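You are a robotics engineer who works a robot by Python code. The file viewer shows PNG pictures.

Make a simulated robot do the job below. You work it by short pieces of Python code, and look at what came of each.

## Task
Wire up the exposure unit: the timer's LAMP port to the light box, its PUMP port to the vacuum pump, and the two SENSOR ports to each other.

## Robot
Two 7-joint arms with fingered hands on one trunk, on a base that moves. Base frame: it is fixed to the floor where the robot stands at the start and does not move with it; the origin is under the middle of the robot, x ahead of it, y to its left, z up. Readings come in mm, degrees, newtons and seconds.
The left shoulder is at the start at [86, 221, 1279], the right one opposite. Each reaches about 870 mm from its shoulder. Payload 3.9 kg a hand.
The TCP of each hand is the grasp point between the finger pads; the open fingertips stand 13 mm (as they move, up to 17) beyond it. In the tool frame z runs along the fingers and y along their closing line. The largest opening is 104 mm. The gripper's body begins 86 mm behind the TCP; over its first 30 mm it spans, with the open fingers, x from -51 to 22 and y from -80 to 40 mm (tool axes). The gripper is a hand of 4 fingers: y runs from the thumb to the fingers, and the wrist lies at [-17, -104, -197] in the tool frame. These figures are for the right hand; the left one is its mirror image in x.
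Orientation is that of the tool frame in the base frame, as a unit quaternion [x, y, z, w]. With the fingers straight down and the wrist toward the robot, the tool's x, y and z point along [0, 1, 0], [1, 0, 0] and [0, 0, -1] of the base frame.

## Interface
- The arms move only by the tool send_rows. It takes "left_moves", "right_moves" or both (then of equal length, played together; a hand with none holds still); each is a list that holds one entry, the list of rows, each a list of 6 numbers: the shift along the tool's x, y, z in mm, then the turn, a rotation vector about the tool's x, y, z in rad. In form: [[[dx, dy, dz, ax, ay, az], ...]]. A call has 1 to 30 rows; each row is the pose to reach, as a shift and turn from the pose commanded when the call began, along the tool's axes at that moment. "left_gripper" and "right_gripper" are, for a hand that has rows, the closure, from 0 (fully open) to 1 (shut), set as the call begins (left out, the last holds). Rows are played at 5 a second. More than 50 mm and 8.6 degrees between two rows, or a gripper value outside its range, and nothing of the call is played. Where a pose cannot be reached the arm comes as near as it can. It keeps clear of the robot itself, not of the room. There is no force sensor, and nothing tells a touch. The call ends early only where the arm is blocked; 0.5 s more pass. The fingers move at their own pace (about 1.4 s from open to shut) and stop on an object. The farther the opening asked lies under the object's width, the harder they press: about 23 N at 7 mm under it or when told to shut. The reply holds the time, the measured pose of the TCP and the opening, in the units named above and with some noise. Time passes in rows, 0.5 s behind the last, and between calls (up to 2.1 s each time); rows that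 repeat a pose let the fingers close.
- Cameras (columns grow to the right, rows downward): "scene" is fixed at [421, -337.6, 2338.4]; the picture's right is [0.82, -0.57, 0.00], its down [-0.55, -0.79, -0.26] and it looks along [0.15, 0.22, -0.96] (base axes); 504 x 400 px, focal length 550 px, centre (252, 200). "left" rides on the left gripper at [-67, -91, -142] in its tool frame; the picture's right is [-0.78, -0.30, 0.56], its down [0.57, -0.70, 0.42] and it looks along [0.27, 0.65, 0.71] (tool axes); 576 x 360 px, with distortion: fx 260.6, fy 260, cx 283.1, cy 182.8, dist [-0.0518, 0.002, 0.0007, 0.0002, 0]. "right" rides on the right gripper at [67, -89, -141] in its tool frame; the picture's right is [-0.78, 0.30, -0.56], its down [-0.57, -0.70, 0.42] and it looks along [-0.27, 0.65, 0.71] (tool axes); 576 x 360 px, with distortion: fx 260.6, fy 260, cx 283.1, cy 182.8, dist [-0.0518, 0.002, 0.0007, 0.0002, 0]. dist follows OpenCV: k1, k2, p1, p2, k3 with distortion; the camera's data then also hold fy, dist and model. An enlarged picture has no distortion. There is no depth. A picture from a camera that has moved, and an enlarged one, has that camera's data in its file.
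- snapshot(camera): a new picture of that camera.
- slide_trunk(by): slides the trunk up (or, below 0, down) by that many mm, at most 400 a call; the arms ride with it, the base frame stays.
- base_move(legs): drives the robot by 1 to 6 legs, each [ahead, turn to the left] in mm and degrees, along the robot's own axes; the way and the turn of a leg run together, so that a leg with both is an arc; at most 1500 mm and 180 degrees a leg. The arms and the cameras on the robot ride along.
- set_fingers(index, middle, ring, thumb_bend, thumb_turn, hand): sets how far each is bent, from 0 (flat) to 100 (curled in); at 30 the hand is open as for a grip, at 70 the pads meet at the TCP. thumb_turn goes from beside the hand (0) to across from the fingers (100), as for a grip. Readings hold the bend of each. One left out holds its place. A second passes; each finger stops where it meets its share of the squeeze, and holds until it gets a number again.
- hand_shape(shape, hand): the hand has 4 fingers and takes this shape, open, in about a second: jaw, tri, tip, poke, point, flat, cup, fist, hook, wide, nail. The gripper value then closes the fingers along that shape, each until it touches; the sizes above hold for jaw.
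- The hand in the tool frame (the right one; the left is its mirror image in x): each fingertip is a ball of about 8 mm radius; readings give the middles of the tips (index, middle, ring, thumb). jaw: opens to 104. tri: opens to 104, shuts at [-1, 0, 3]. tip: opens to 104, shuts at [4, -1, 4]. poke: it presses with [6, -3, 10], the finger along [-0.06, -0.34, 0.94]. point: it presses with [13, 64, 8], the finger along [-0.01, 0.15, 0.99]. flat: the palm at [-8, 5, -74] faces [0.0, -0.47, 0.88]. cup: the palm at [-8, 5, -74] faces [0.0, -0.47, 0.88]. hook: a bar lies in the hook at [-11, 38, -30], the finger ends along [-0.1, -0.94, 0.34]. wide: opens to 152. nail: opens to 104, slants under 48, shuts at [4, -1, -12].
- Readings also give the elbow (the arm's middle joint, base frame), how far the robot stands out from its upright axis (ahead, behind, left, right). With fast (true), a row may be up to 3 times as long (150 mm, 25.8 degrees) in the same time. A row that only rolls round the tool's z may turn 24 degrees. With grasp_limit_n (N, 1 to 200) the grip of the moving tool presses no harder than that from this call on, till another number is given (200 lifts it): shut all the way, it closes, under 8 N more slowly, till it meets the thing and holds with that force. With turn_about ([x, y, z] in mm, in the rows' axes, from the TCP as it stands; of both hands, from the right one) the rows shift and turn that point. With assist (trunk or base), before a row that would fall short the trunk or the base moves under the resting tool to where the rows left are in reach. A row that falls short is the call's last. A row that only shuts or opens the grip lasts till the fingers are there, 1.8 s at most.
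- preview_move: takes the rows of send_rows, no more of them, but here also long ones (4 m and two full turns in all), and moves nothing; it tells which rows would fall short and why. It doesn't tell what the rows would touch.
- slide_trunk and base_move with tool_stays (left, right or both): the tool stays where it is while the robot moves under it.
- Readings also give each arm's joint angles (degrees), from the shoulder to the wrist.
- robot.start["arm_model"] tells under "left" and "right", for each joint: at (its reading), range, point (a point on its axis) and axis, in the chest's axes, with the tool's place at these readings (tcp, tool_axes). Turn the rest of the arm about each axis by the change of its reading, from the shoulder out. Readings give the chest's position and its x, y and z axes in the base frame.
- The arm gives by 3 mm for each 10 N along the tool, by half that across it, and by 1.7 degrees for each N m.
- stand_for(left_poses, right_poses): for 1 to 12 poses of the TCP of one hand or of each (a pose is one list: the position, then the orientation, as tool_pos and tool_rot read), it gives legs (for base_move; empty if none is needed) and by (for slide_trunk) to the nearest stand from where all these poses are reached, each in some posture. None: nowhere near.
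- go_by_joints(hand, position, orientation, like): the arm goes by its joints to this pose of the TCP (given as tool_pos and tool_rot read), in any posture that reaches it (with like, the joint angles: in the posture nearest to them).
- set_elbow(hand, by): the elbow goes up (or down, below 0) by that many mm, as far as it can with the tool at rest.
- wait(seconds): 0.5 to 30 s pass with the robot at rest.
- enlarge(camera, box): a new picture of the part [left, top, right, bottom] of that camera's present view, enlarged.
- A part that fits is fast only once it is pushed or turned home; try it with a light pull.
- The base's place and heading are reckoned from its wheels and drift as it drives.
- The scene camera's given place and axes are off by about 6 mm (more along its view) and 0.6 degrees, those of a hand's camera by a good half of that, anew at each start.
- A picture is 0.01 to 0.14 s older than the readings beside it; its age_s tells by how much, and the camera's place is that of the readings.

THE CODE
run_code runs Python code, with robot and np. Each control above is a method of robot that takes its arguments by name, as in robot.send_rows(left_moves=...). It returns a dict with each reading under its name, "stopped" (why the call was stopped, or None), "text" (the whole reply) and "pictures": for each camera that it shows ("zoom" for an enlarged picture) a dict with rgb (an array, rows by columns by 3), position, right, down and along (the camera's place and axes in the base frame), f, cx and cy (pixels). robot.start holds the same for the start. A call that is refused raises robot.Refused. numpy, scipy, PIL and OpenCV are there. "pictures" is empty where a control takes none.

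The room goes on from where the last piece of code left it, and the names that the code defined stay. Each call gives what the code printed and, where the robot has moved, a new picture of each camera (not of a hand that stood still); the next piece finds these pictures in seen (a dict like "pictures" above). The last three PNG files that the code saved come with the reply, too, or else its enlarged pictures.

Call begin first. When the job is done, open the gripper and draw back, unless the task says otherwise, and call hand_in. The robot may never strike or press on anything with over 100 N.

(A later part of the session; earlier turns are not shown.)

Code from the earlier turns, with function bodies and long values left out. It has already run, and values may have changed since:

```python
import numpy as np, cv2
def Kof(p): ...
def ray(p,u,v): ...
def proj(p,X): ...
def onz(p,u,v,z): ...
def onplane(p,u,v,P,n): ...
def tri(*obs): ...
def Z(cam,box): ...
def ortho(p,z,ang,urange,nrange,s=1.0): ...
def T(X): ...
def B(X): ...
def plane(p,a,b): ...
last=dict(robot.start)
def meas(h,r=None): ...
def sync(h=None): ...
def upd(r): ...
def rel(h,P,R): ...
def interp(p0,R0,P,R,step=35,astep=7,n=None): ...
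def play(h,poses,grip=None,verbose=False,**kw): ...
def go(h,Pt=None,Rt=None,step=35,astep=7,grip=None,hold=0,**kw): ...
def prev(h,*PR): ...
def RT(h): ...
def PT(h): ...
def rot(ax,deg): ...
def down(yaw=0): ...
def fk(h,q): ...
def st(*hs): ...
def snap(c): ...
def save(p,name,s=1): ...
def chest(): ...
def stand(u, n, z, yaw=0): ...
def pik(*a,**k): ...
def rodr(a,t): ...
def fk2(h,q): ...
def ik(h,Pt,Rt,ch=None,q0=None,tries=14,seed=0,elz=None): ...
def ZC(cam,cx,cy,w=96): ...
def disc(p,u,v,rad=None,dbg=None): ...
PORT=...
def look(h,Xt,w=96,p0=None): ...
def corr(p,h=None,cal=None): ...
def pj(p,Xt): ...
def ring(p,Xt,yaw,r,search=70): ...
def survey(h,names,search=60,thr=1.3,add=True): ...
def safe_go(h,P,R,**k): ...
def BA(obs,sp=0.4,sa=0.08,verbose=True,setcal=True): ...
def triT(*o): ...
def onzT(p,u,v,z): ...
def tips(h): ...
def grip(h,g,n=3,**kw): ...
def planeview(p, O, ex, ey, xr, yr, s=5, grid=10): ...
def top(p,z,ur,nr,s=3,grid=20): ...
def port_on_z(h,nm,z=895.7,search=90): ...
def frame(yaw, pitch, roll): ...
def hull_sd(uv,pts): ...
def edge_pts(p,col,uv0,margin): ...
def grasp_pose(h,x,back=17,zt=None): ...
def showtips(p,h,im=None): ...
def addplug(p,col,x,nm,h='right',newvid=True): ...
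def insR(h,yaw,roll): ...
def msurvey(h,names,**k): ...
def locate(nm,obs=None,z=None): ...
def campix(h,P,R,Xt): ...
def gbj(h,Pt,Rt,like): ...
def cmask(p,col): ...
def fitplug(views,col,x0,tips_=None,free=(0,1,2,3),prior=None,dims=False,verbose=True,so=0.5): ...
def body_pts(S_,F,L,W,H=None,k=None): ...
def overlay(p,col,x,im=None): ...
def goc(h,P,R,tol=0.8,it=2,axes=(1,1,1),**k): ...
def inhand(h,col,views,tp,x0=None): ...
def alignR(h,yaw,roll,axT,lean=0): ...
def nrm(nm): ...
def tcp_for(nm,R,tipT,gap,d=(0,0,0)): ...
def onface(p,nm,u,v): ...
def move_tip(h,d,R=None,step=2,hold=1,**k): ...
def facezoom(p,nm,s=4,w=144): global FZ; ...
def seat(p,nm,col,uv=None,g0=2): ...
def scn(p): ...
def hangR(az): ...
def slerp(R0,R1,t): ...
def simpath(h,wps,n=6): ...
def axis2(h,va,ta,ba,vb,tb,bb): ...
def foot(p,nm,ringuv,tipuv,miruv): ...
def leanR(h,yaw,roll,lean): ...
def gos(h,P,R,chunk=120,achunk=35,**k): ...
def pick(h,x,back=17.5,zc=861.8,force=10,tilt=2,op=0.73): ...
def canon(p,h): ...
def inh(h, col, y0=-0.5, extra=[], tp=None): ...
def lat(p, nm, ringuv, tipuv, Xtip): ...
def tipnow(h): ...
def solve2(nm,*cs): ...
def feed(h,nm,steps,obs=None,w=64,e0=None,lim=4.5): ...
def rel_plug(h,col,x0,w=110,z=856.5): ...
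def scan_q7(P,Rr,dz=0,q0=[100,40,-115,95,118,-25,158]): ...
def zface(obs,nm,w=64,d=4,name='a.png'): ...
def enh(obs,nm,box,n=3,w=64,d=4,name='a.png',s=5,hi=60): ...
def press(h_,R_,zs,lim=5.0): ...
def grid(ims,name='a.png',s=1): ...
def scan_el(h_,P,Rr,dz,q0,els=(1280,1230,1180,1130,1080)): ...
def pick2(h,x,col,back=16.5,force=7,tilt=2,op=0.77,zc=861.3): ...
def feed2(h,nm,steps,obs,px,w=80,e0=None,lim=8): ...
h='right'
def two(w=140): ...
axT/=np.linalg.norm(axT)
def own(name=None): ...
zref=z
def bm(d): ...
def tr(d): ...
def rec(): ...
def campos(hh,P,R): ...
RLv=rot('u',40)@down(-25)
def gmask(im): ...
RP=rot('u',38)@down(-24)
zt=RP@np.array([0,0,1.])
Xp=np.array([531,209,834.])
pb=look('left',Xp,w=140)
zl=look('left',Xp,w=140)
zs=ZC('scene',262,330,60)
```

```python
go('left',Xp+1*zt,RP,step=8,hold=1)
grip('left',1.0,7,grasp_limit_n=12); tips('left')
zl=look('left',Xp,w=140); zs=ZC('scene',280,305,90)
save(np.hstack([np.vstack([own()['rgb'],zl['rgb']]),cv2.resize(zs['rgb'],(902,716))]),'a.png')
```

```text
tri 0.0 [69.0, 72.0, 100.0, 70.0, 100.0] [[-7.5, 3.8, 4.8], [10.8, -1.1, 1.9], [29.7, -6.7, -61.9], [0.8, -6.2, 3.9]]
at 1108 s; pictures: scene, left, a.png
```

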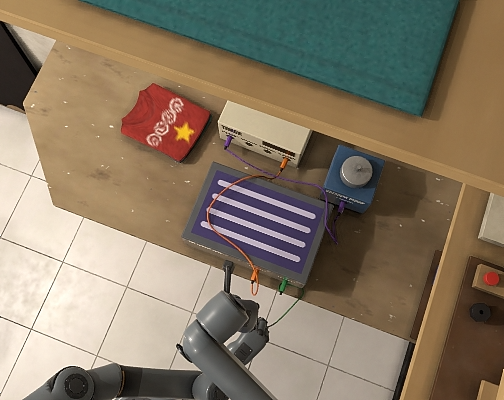

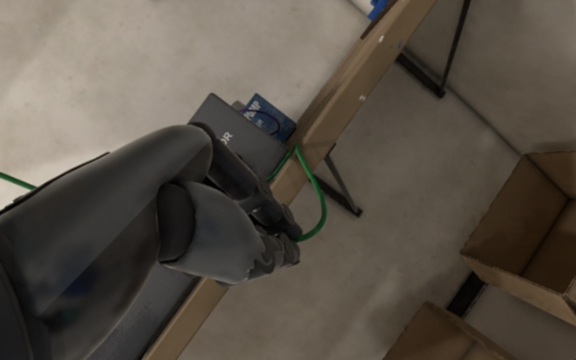

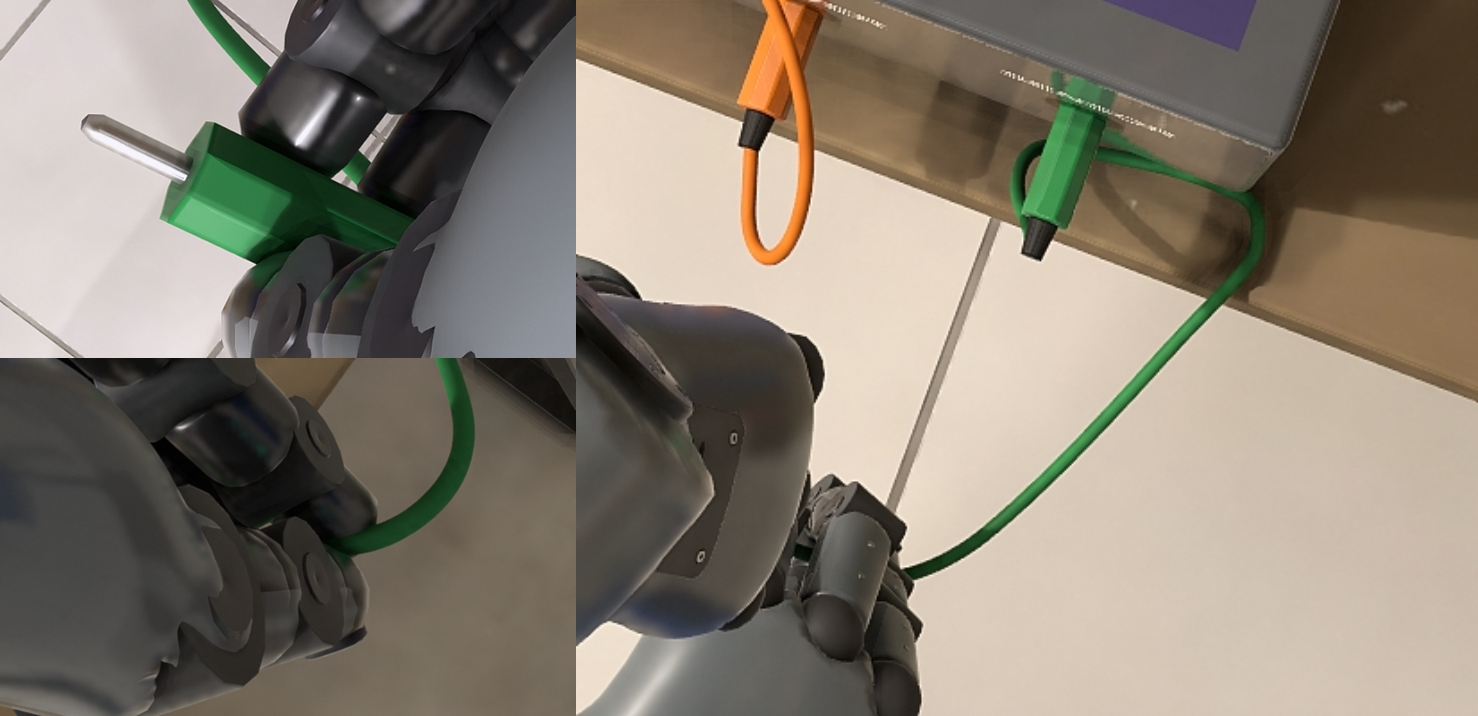

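```python
go(h,PT(h)+[0,-5,-15],RT(h),step=8)
go('left',PT('left')+[-5,-25,10],RP,step=6,hold=1); a1=ZC('scene',280,305,90)
go('left',PT('left')+[-5,-25,15],RP,step=6,hold=1); a2=ZC('scene',280,305,90); st(); tips(h)
save(np.hstack([a1['rgb'],a2['rgb']]),'a.png')
```

```text
left tcp [519.9 160.  859.2] err [-1.1  0.3  1. ] aerr 0.6 w 0.0 elbow [ 152.2  -67.6 1106.7] wrist [462.9 -32.  959.1] q [50.3, 1.6, -103.6, 65.0, -28.6, -68.0, 104.0]
right tcp [ 438.7  209.5 1103.2] err [-0.5 -0.6 -0.2] aerr 0.2 w 7.9 elbow [ 730.6  -38.9 1253.1] wrist [ 458.3  176.5 1324.1] q [58.5, 54.4, -48.9, 112.9, 75.0, -103.5, 150.6]
chest [ 334.3 -354.5 1302.1] t 1112.7
tri 7.9 [68.0, 67.0, 100.0, 66.0, 100.0] [[8.5, 11.4, 4.8], [-11.0, 12.0, 3.9], [-30.2, -3.5, -64.5], [-1.0, -13.6, 3.4]]
at 1113 s; pictures: scene, right, left, a.png
```

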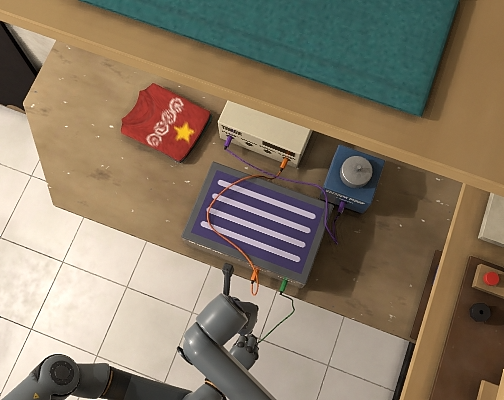

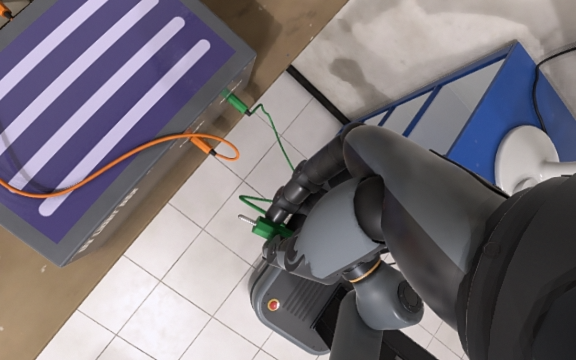

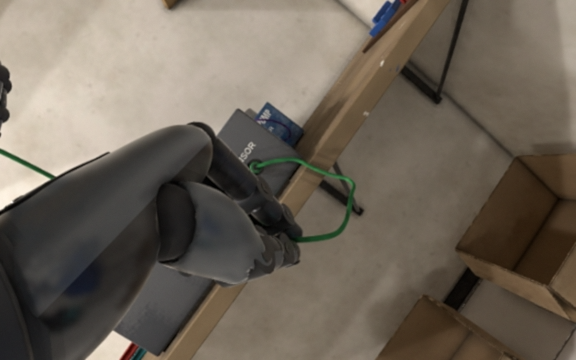

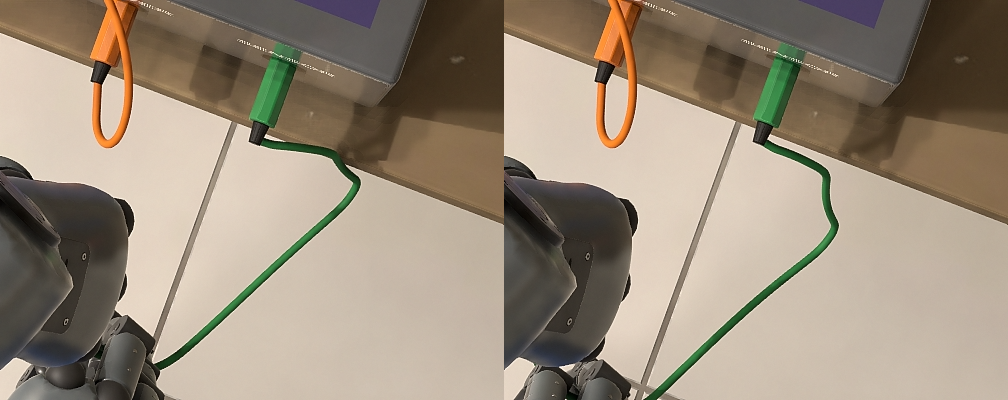

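```python
grip('left',0.6,5)
go('left',PT('left')-40*zt,RP,step=15); go('left',[470,95,915],RLv); go('left',[330,100,950],RLv)
go('left',[180,160,1030],rot('u',20)@down(-40)); go('left',[70,240,1100],down(-55),grip=0.73); st(); tips(h)
save(ZC('scene',280,305,110),'b.png',2)
```

```text
left tcp [  70.6  239.2 1100.7] err [ 0.6 -0.8  0.7] aerr 0.3 w 26.3 elbow [-147.9 -137.4 1291.1] wrist [ -25.9  193.7 1297.3] q [49.0, 75.4, -43.0, 102.7, 100.8, -59.9, -24.2]
right tcp [ 438.9  209.6 1103.1] err [-0.3 -0.5 -0.3] aerr 0.2 w 7.9 elbow [ 730.1  -39.  1252.5] wrist [ 459.5  177.7 1324.8] q [58.3, 54.5, -48.9, 113.0, 74.8, -103.3, 150.6]
chest [ 334.7 -353.  1304.1] t 1124.5
tri 7.9 [68.0, 67.0, 100.0, 66.0, 100.0] [[8.5, 11.4, 4.8], [-11.0, 12.0, 3.9], [-30.2, -3.5, -64.5], [-1.0, -13.6, 3.4]]
at 1124 s; pictures: scene, left, b.png
```

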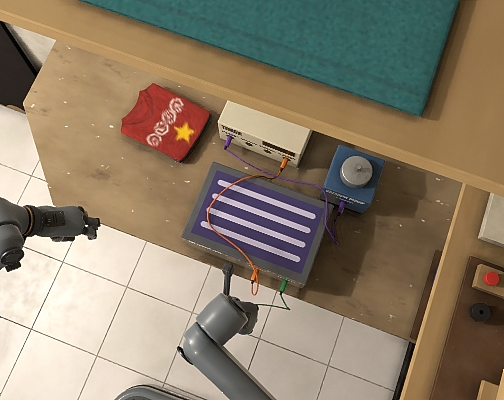

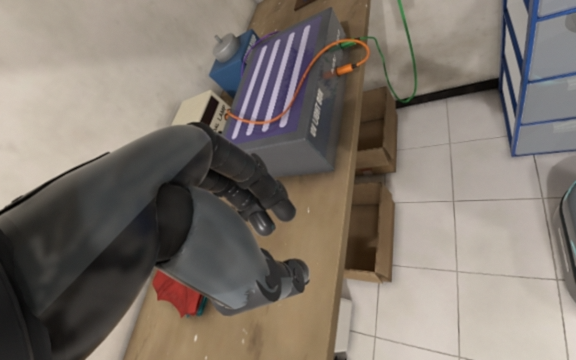

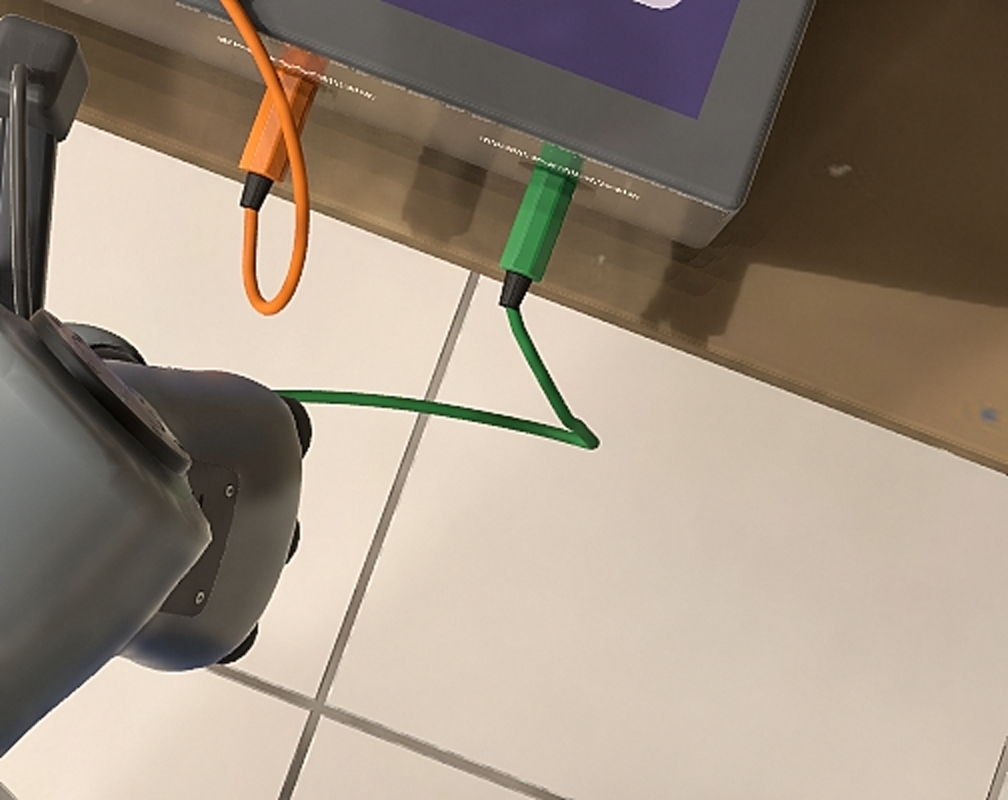

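```python
gos(h,[420,300,1125],alignR(h,10,38,axT),step=20)
assert T(last['right_elbow'])[0]<690
go('left',PT('left')+[0,0,-60],RT('left'))
tr(165); st(h)
a1=ZC('scene',280,285,110)
bm(130); st(h); a2=ZC('scene',280,285,110); tips(h)
save(np.hstack([a1['rgb'],a2['rgb']]),'b.png')
```

```text
right tcp [ 417.2  299.5 1126.6] err [-2.8 -0.5  1.6] aerr 0.2 w 7.9 elbow [ 672.4   -1.  1266.7] wrist [ 459.7  271.2 1344. ] q [67.4, 43.5, -49.4, 87.3, 75.4, -100.4, 138.1]
chest [ 334.2 -353.3 1304.1] t 1125.9
chest [ 334.  -353.4 1466.1]
right tcp [ 418.3  299.7 1292.2] err [-1.5 -2.1  0.7] aerr 0.2 w 7.9 elbow [ 670.9    0.3 1431.7] wrist [ 459.6  270.6 1508.1] q [68.1, 44.1, -50.2, 87.5, 76.3, -99.9, 138.4]
chest [ 334.  -353.4 1466.1] t 1129.8
dt 1.9 chest [ 330.3 -218.9 1467.4] fwd [-0.0254, 0.9997, -0.004]
right tcp [ 416.7  432.1 1288.5] err [-1.5 -2.1  0.7] aerr 0.2 w 7.9 elbow [ 673.6  131.4 1432.7] wrist [ 457.   405.5 1508. ] q [68.2, 44.1, -50.2, 87.4, 76.3, -100.0, 138.4]
chest [ 330.3 -218.9 1467.4] t 1131.7
tri 7.9 [68.0, 67.0, 100.0, 66.0, 100.0] [[8.5, 11.4, 4.8], [-11.0, 12.0, 3.9], [-30.2, -3.5, -64.5], [-1.0, -13.6, 3.4]]
at 1132 s; pictures: scene, right, left, b.png
```

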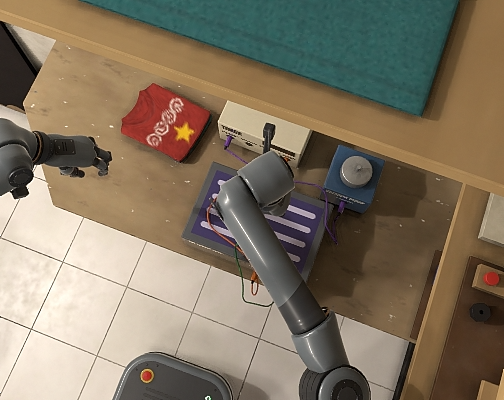

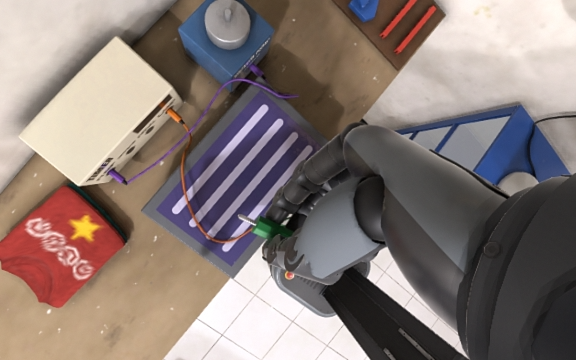

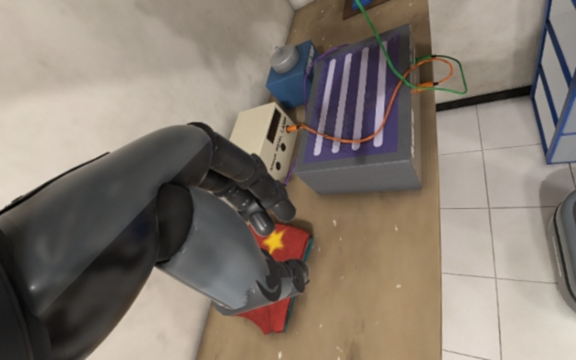

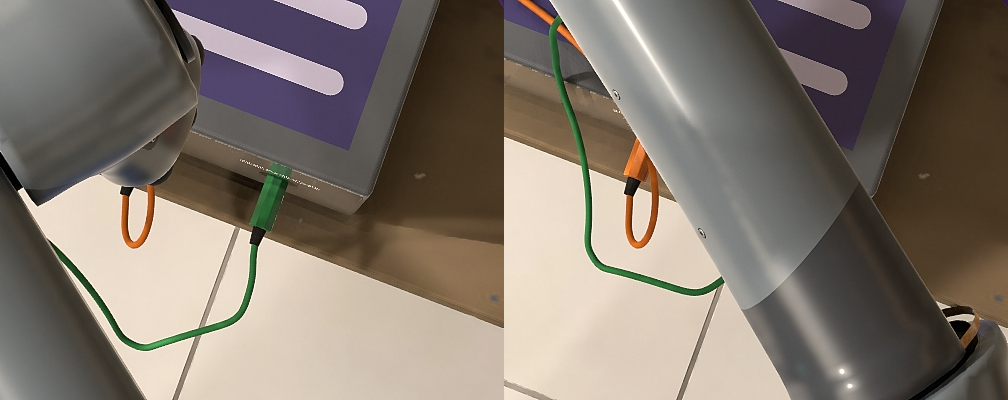

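```python
bm(150); st(h); a1=look('left',np.array([480,330,930.]),w=150)
tr(-190); st(); a2=look('left',np.array([480,330,930.]),w=150)
ims=[a['rgb'] for a in (a1,a2) if a]; 
if ims: save(np.vstack(ims),'b.png')
save(ZC('scene',270,265,130),'a.png',2)
```

```text
dt 2.5 chest [ 328.2  -71.8 1467.1] fwd [-0.0223, 0.9997, 0.003]
right tcp [ 414.9  580.9 1294. ] err [-1.5 -2.1  0.7] aerr 0.2 w 7.9 elbow [ 671.3  285.3 1437.5] wrist [ 456.4  551.4 1512.2] q [68.2, 44.1, -50.2, 87.5, 76.3, -100.0, 138.4]
chest [ 328.2  -71.8 1467.1] t 1134.2
chest [ 328.   -69.1 1277.5]
left tcp [  66.1  525.7 1018.3] err [-0.7 -2.7  2.3] aerr 0.2 w 26.3 elbow [-146.5  149.9 1245.3] wrist [ -29.3  478.8 1215. ] q [45.4, 72.9, -46.3, 101.5, 97.1, -54.6, -26.0]
right tcp [ 414.6  584.5 1103.1] err [-1.5 -2.1  0.7] aerr 0.2 w 7.9 elbow [ 669.7  286.3 1245.3] wrist [ 455.8  554.2 1321.6] q [68.3, 44.1, -50.2, 87.5, 76.4, -100.0, 138.5]
chest [ 328.   -69.1 1277.5] t 1137.8
at 1138 s; pictures: scene, right, left, b.png, a.png
```

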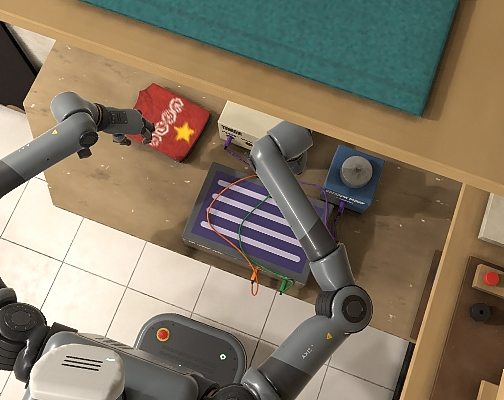

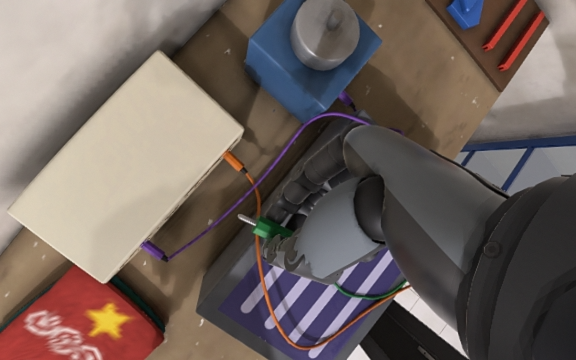

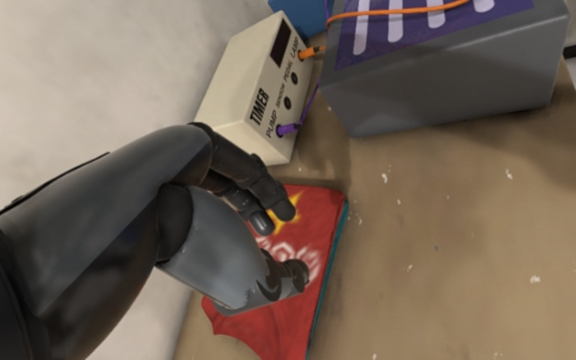

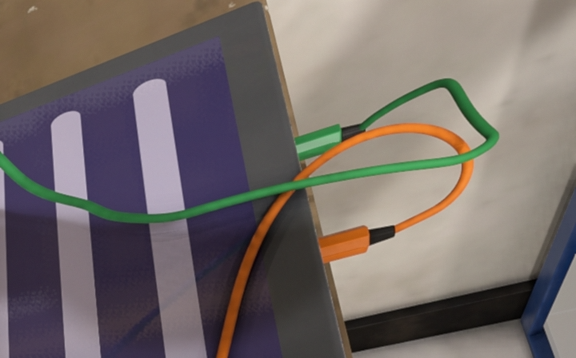

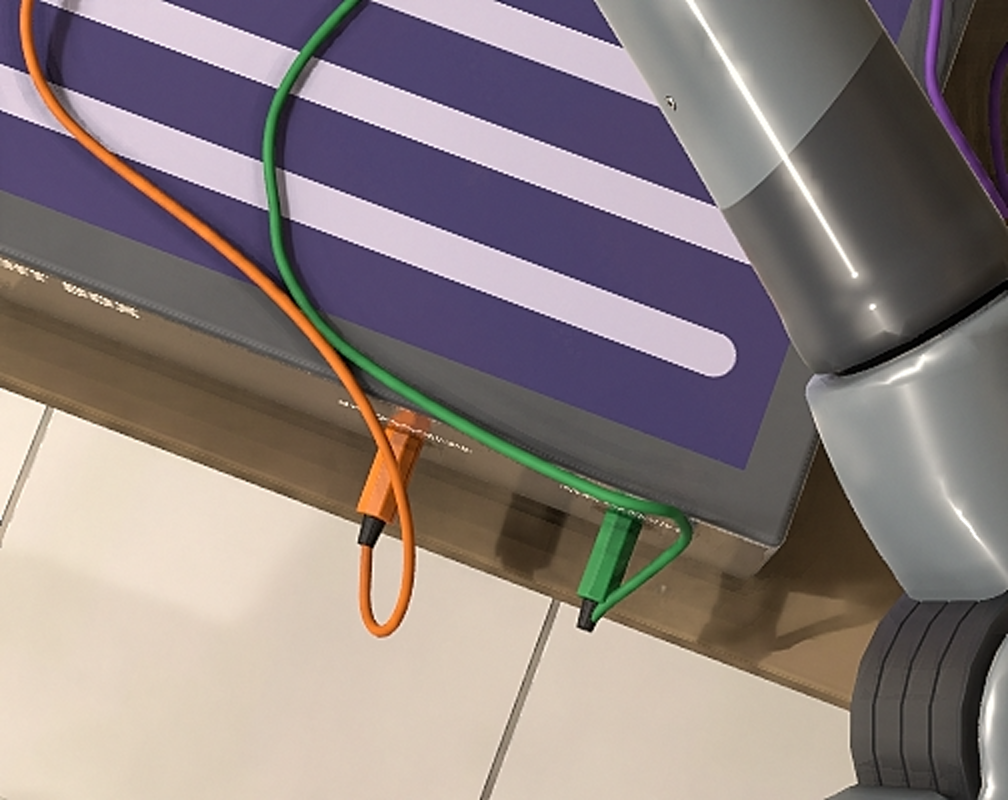

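```python
go(h,PT(h)+[-20,-40,0],RT(h),step=20)
bm(98); st()
go('left',[100,640,1010],down(-38)); go('left',[100,640,975],down(-38),step=15); st('left')
z=zface('left','SENSOR',w=100)
```

```text
dt 1.8 chest [ 326.2   33.8 1277.5] fwd [-0.0215, 0.9998, -0.0004]
left tcp [  64.7  627.3 1016.2] err [-1.4 -3.1  0.8] aerr 0.2 w 26.3 elbow [-150.9  251.4 1240. ] wrist [ -30.9  582.2 1213.4] q [45.3, 72.8, -46.3, 101.4, 97.1, -54.6, -26.0]
right tcp [ 393.6  646.2 1101.2] err [ 0.2 -1.6  0.1] aerr 0.3 w 7.9 elbow [ 677.9  376.6 1235.8] wrist [ 435.2  617.6 1319.4] q [65.1, 45.9, -48.9, 98.1, 76.9, -101.6, 145.9]
chest [ 326.2   33.8 1277.5] t 1140.5
left tcp [ 98.6 636.8 977.4] err [-1.4 -3.2  2.4] aerr 0.3 w 26.3 elbow [-141.1  254.4 1221. ] wrist [  20.8  565.4 1174.6] q [43.4, 69.0, -53.1, 106.3, 72.0, -46.1, 6.2]
chest [ 326.2   33.5 1277.6] t 1142.9
at 1143 s; pictures: scene, right, left, a.png
```

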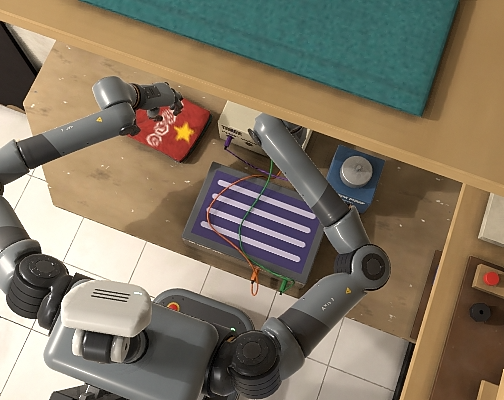

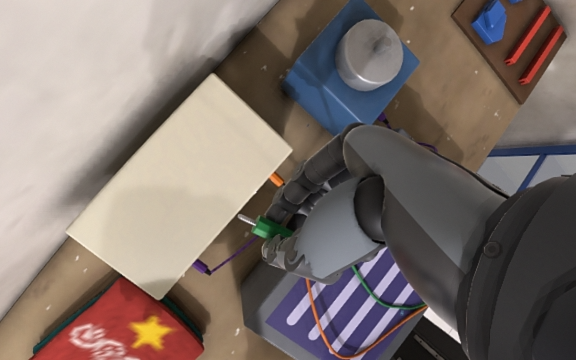

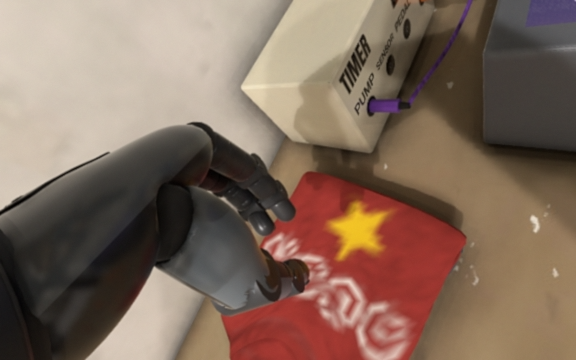

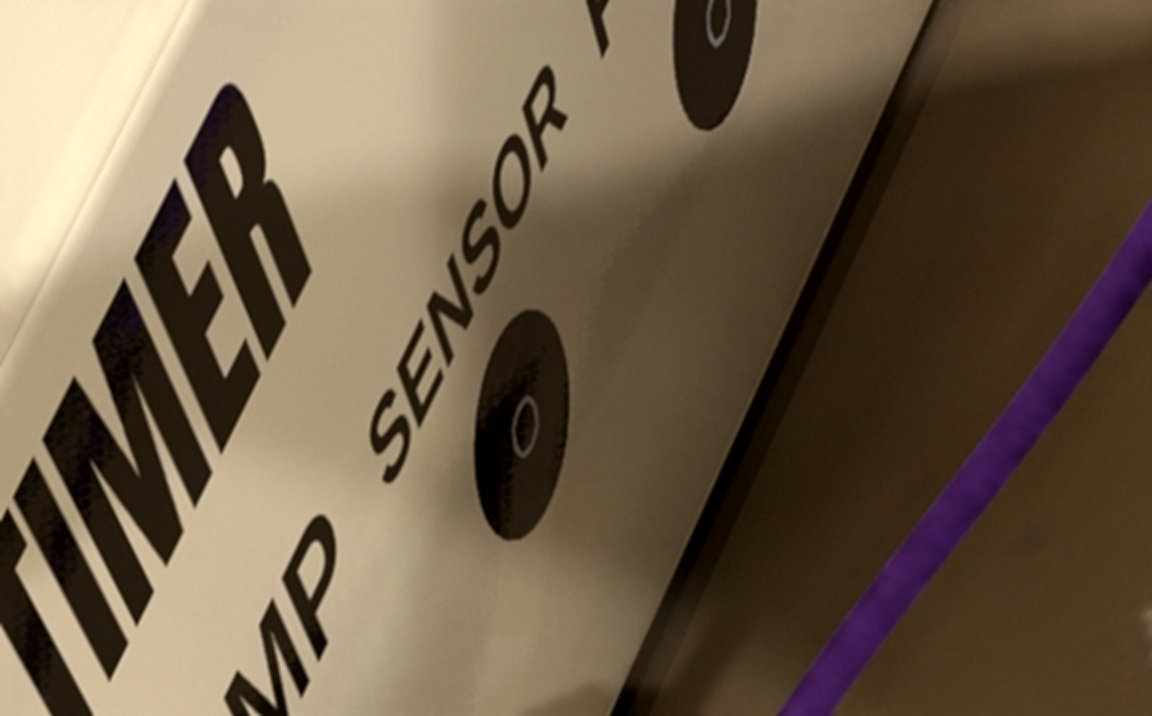

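```python
print(onzT(z,262.5,213.5,897.9),onzT(zref,262,212.5,897.9))
RI=alignR(h,-2,50,axT); RD=rot('z',4)@RI
gos(h,[345,630,1060],RD,step=25)
gos(h,[330,624,990],RD,step=15); tips(h)
go('left',[100,640,1030],down(-38),step=20,hold=1)
X=tipnow(h); a=look('left',X-[0,14,0],w=70); b=own()
save(np.vstack([a['rgb'],b['rgb']]),'a.png',1)
```

```text
[324.3 663.6 897.9] [324.4 663.6 897.9]
right tcp [ 345.4  627.3 1061.7] err [ 0.4 -2.7  1.7] aerr 0.3 w 7.9 elbow [ 680.8  362.9 1188. ] wrist [ 428.5  595.4 1267.6] q [56.3, 43.6, -46.7, 103.2, 75.2, -91.6, 156.7]
chest [ 326.2   33.3 1277.6] t 1143.9
right tcp [330.4 622.7 990.8] err [ 0.4 -1.3  0.8] aerr 0.3 w 7.9 elbow [ 675.8  356.3 1160.7] wrist [ 412.8  591.2 1197.7] q [51.8, 39.9, -51.8, 100.5, 68.4, -85.4, 155.9]
chest [ 326.2   33.5 1277.6] t 1145.5
tri 7.9 [68.0, 67.0, 100.0, 66.0, 100.0] [[8.5, 11.4, 4.8], [-11.0, 12.0, 3.9], [-30.2, -3.5, -64.5], [-1.0, -13.6, 3.4]]
at 1147 s; pictures: scene, right, left, a.png
```

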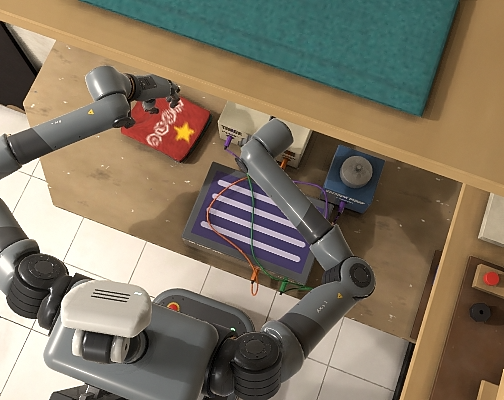

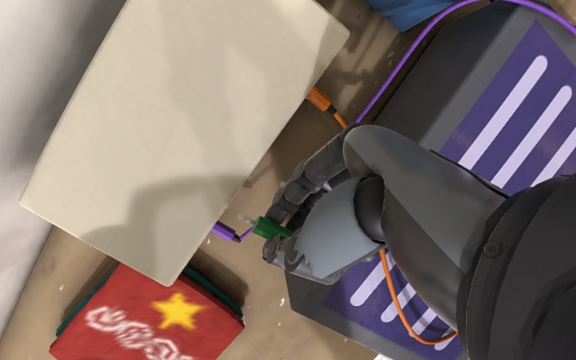

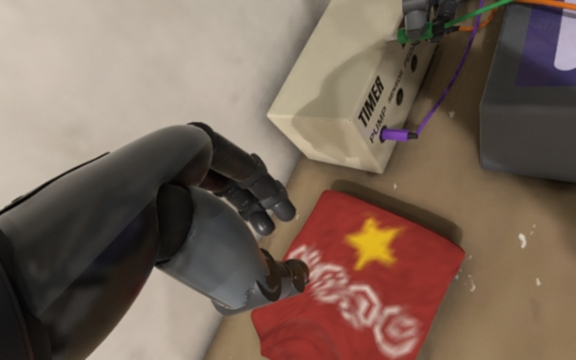

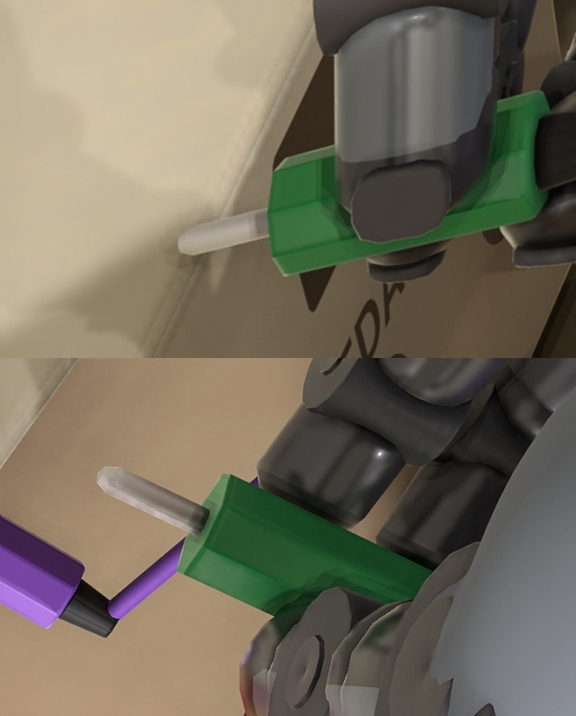

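```python
tT,aT=axis2(h,b,(98,475-358),(203,521-358),a,(179,246),(266,222))
t_,a_,ov=inh(h,'green',extra=[a],tp=[(98,117),(179,246)]); print(t_,np.round(a_,3).tolist())
grip(h,1.0,4,grasp_limit_n=200); tips(h)
X=tipnow(h); a=look('left',X-[0,14,0],w=70); b=own()
save(np.hstack([np.vstack([a['rgb'],b['rgb']]),np.vstack(ov[::-1])]),'a.png',1)
```

```text
tip [321.8 654.2 989. ] [0.6 0.6] axis [-0.127, 0.992, -0.004] cond 0.96 | tool tip [31.4 -3.8  9.5] axis [0.98, -0.086, 0.179]
shoulder [17.8 -3.8  7. ] axis [0.986, -0.075, 0.15] at x=0 [ 0.  -2.4  4.3] yaw/pitch [ 4.3 -8.6]
[31.4 -4.8  9.1] [0.986, -0.075, 0.15]
tri 6.4 [68.0, 67.0, 100.0, 66.0, 100.0] [[8.1, 10.8, 4.1], [-10.6, 11.2, 4.1], [-30.2, -3.5, -64.5], [-1.0, -13.6, 3.4]]
at 1147 s; pictures: scene, a.png
```

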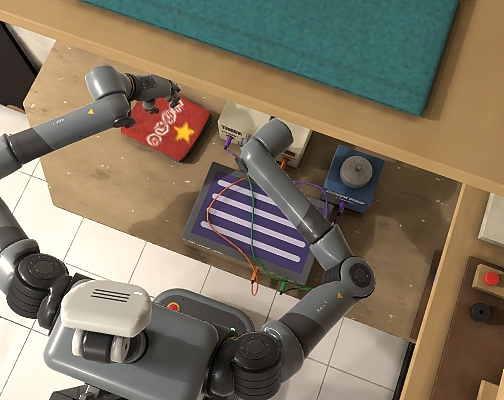

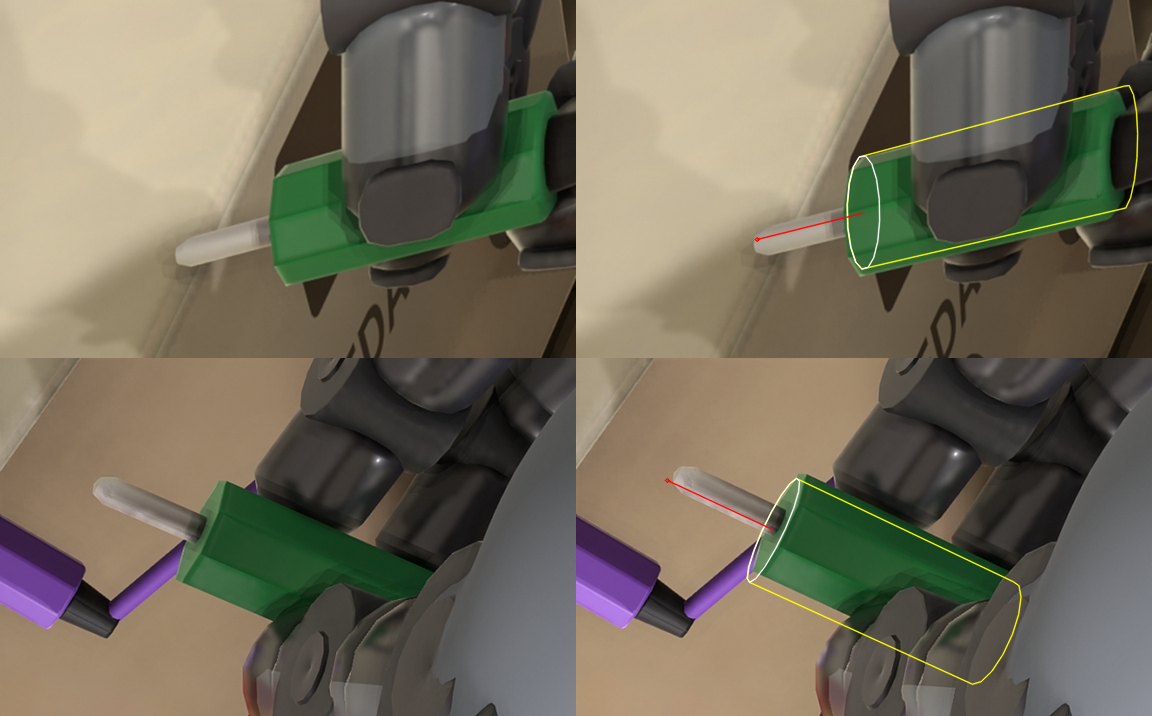

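```python
grip(h,1.0,4,grasp_limit_n=14); tips(h)
X=tipnow(h); a=look('left',X-[0,14,0],w=70); b=own()
save(np.vstack([a['rgb'],b['rgb']]),'a.png',1)
tipT=np.array([31.3,-4.5,9.7]); axT=np.array([0.982,-0.085,0.17]); axT/=np.linalg.norm(axT)
for roll in (46,50,55):
    RI=alignR(h,-2,roll,axT); P=tcp_for('SENSOR',RI,tipT,5); print(roll,P,scan_q7(P,RI))
    # extreme hand points
    pts=np.array([[-51,40,-86],[-51,-80,-86],[22,40,-86],[22,-80,-86],[-51,40,-116],[22,40,-116],[-45,45,-60],[-40,0,-60],[67,-89,-141],[22,-50,-60]])
    print(np.round(P+pts@RI.T).astype(int).tolist())
```

```text
tri 6.3 [67.0, 67.0, 100.0, 66.0, 100.0] [[7.7, 10.5, 4.1], [-10.6, 11.2, 4.1], [-30.2, -3.5, -64.5], [0.3, -14.3, 3.0]]
46 [330.9 625.6 903.4] ['1178:66/-70/168', '1128:57/-80/163', '1080:45/-89/156', '1043:28/-97/145']
[[407, 555, 931], [325, 568, 1018], [423, 626, 935], [341, 639, 1022], [428, 549, 952], [444, 620, 956], [394, 565, 910], [364, 575, 942], [383, 673, 1069], [343, 641, 982]]
50 [331.  625.6 903.1] ['1227:76/-57/171', '1178:68/-66/167', '1129:59/-75/162', '1081:48/-85/155', '1043:33/-93/145']
[[409, 555, 925], [333, 568, 1017], [425, 626, 928], [349, 639, 1020], [431, 549, 944], [447, 620, 947], [394, 565, 905], [367, 575, 940], [394, 673, 1064], [349, 641, 981]]
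55 [331.1 625.6 902.7] ['1280:87/-40/170', '1230:78/-50/168', '1181:71/-60/165', '1132:62/-70/161', '1083:52/-80/154', '1043:39/-89/145']
[[411, 555, 918], [343, 567, 1016], [427, 626, 920], [360, 638, 1018], [435, 549, 935], [451, 620, 937], [394, 565, 899], [370, 575, 936], [408, 672, 1058], [356, 640, 979]]
at 1148 s; pictures: scene, a.png
```

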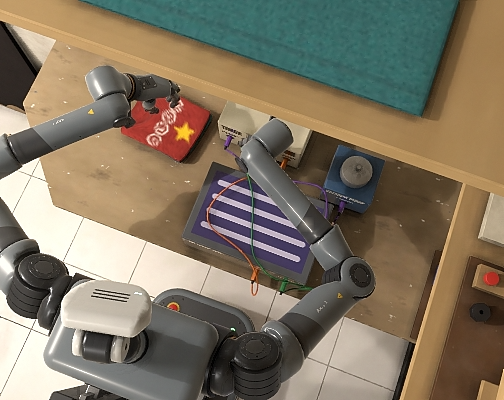

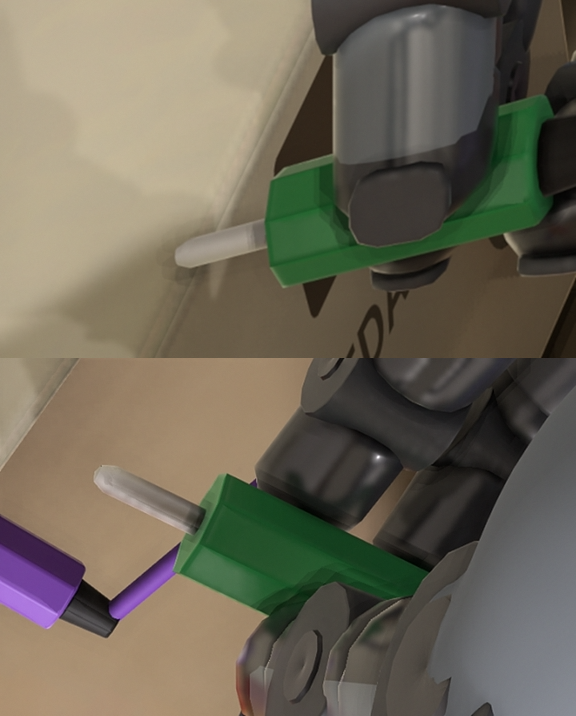

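```python
tipT=np.array([31.4,-4.1,9.8]); axT=np.array([0.982,-0.08,0.17]); axT/=np.linalg.norm(axT)
RI=alignR(h,-2,50,axT); RD=rot('z',5)@RI
PD=tcp_for('SENSOR',RD,tipT,5); print(PD)
print(prev(h,(PD+[0,0,85],RD),(PD,RD),(tcp_for('SENSOR',RI,tipT,-14),RI)))
go('left',[100,640,975],down(-38),step=20)
go(h,PD+[0,0,85],RD,step=5,hold=1); e0=T(meas(h)[0])-PT(h); print('e0',e0)
for dz in (70,55,40):
    go(h,PD+[0,0,dz],RD,step=6,hold=1); e=T(meas(h)[0])-PT(h); print(dz,e,tipnow(h),last['right_joint angles'][4:])
    if np.linalg.norm(e-e0)>3.5: break
a=look('left',tipnow(h)+[0,0,-15],w=110); b=own(); save(np.vstack([a['rgb'],b['rgb']]),'a.png',1)
```

```text
[333.8 625.9 903.3]
every row is in reach
right fingertips at the last pose, as now bent (base frame): [[727.0, 89.0, 893.0], [709.0, 82.0, 892.0], [706.0, 33.0, 946.0], [713.0, 100.0, 912.0]]
e0 [ 1.1 -0.1  1.6]
70 [ 0.1 -3.3  1. ] [327.9 655.2 972.9] [65.2, -83.3, 159.2]
55 [ 0.  -1.   0.6] [327.8 657.5 957.5] [65.0, -81.2, 158.9]
40 [ 0.1 -2.   0.6] [327.9 656.5 942.5] [63.9, -79.8, 158.2]
at 1153 s; pictures: scene, right, left, a.png
```

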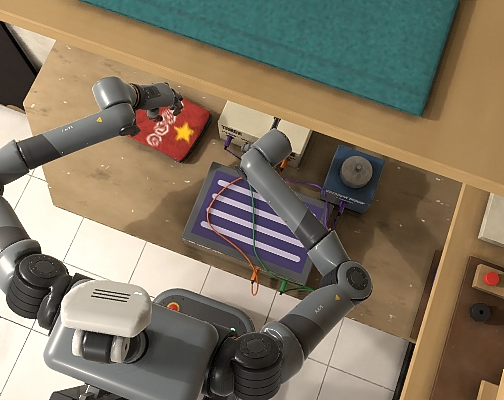

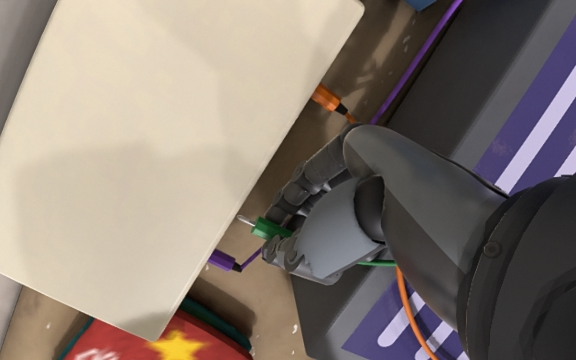

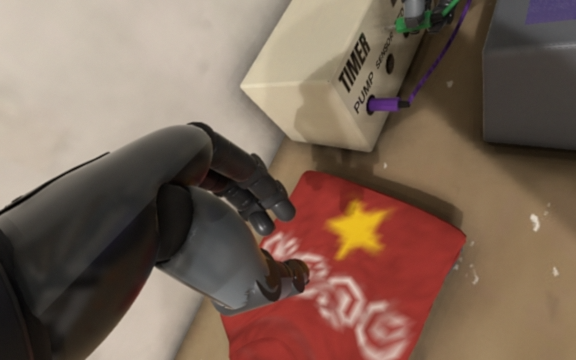

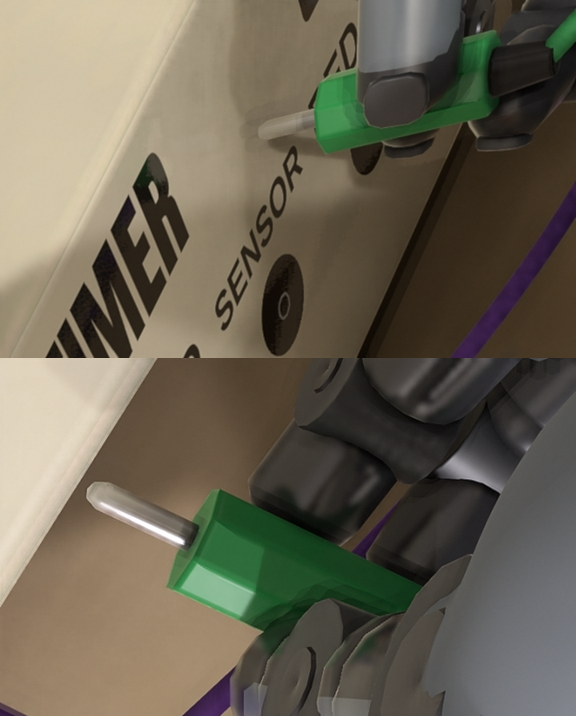

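```python
e0=np.array([0.1,-1.7,0.7])
for dz in (28,18,9,0):
    go(h,PD+[0,1.5,dz-0.7],RD,step=5,hold=1); e=T(meas(h)[0])-PT(h); print(dz,e,tipnow(h),last['right_joint angles'][4:],last['right_gripper_width'])
    if np.linalg.norm(e-e0)>3.5: break
z=zface('left','SENSOR',w=70,d=10); save(own(),'b.png')
```

```text
28 [ 0.8 -2.5  0.7] [328.5 657.5 929.8] [63.0, -78.5, 157.5] 6.7
18 [ 0.2 -2.1 -0.7] [328.  657.9 918.4] [62.3, -77.5, 157.0] 6.7
9 [ 0.6 -1.   0.3] [328.3 659.  910.4] [61.6, -76.6, 156.6] 6.7
0 [-0.1 -2.1  0.6] [327.6 657.9 901.7] [61.0, -75.8, 156.3] 6.7
at 1156 s; pictures: scene, right, a.png, b.png
```

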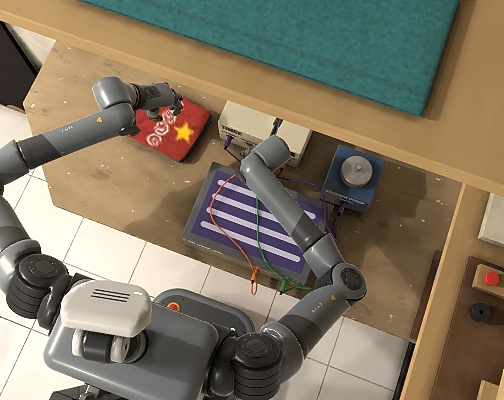

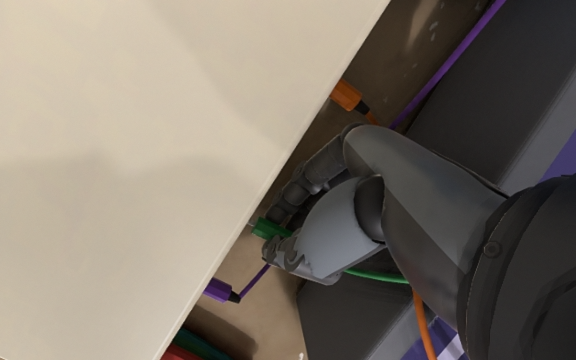

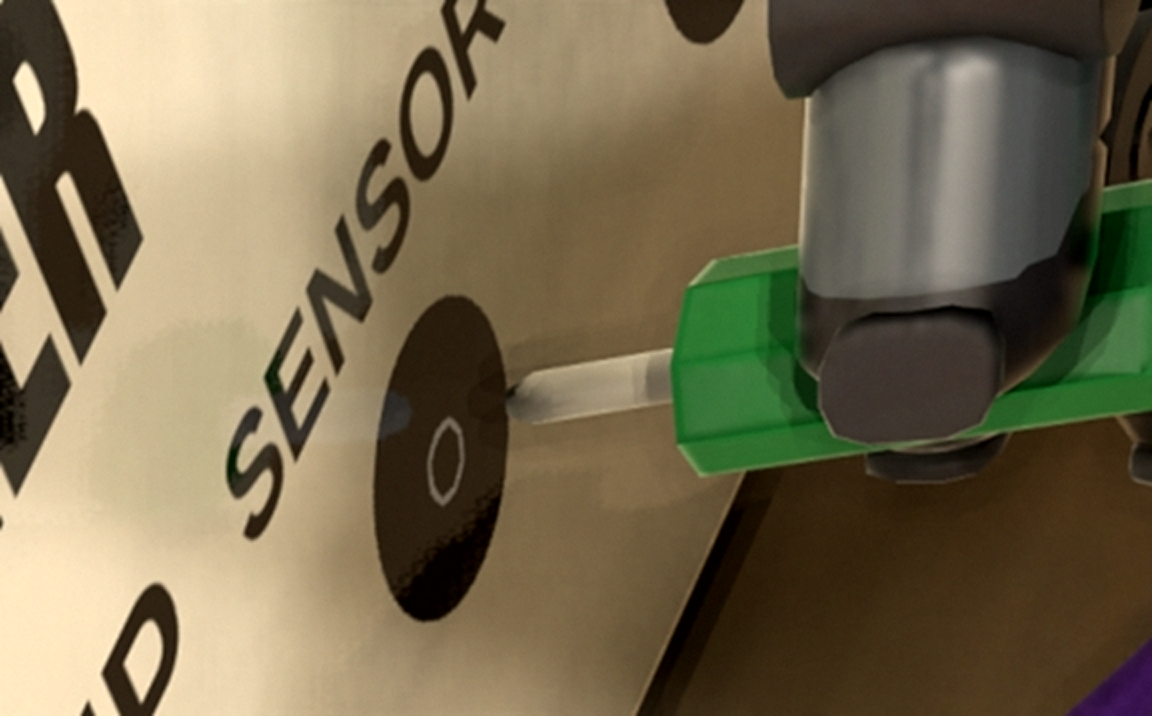

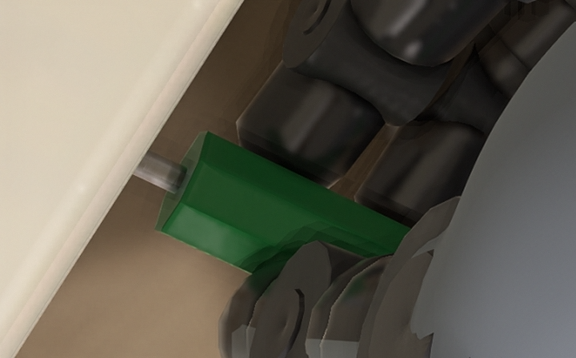

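```python
d=foot(z,'SENSOR',(441/2,458/2),(506/2,403/2),(411/2,412/2))
print(onface(z,'SENSOR',441/2,458/2), onface(z,'SENSOR',446/2,461/2), tipnow(h))
pc=corr(z); 
for v in ([1,0,0],[0,1,0],[0,0,1]): print(v,(proj(pc,B(PORT['SENSOR']+np.array(v)))-proj(pc,B(PORT['SENSOR']))).round(2).tolist())
# plug axis as seen
print(np.degrees(np.arctan2(403-375,670-506)), np.degrees(np.arctan2(*( (proj(pc,B(PORT['SENSOR']))-proj(pc,B(PORT['SENSOR']-14*nrm('SENSOR'))))[::-1]*[1,-1]))))
```

```text
foot-port [ 4.  -0.1  0.8]
[325.8 663.6 896.5] [326.2 663.6 895.7] [327.6 657.9 901.7]
[1, 0, 0] [2.34, -5.33]
[0, 1, 0] [-6.7, 0.87]
[0, 0, 1] [-1.74, -5.24]
9.688786560366802 5.927270333959745
at 1156 s; pictures: none, as the robot has not moved
```

```python
def turn_tip(yaw,dP=(0,0,0),step=1.5):
    Rn=rot('z',yaw)@RI; tipc=PT(h)+RT(h)@tipT
    go(h,tipc+np.array(dP)-Rn@tipT,Rn,step=step,astep=1.0,hold=2); e=T(meas(h)[0])-PT(h); print('e',e,'tip',tipnow(h),'q7',last['right_joint angles'][6])
turn_tip(3,(-4.0,1.0,-0.8))
z=enh('left','SENSOR',(200,140,360,260),w=48,s=7,hi=75)
```

```text
e [-0.8 -0.9  0.4] tip [322.8 660.1 900.7] q7 158.7
at 1158 s; pictures: scene, right, a.png
```

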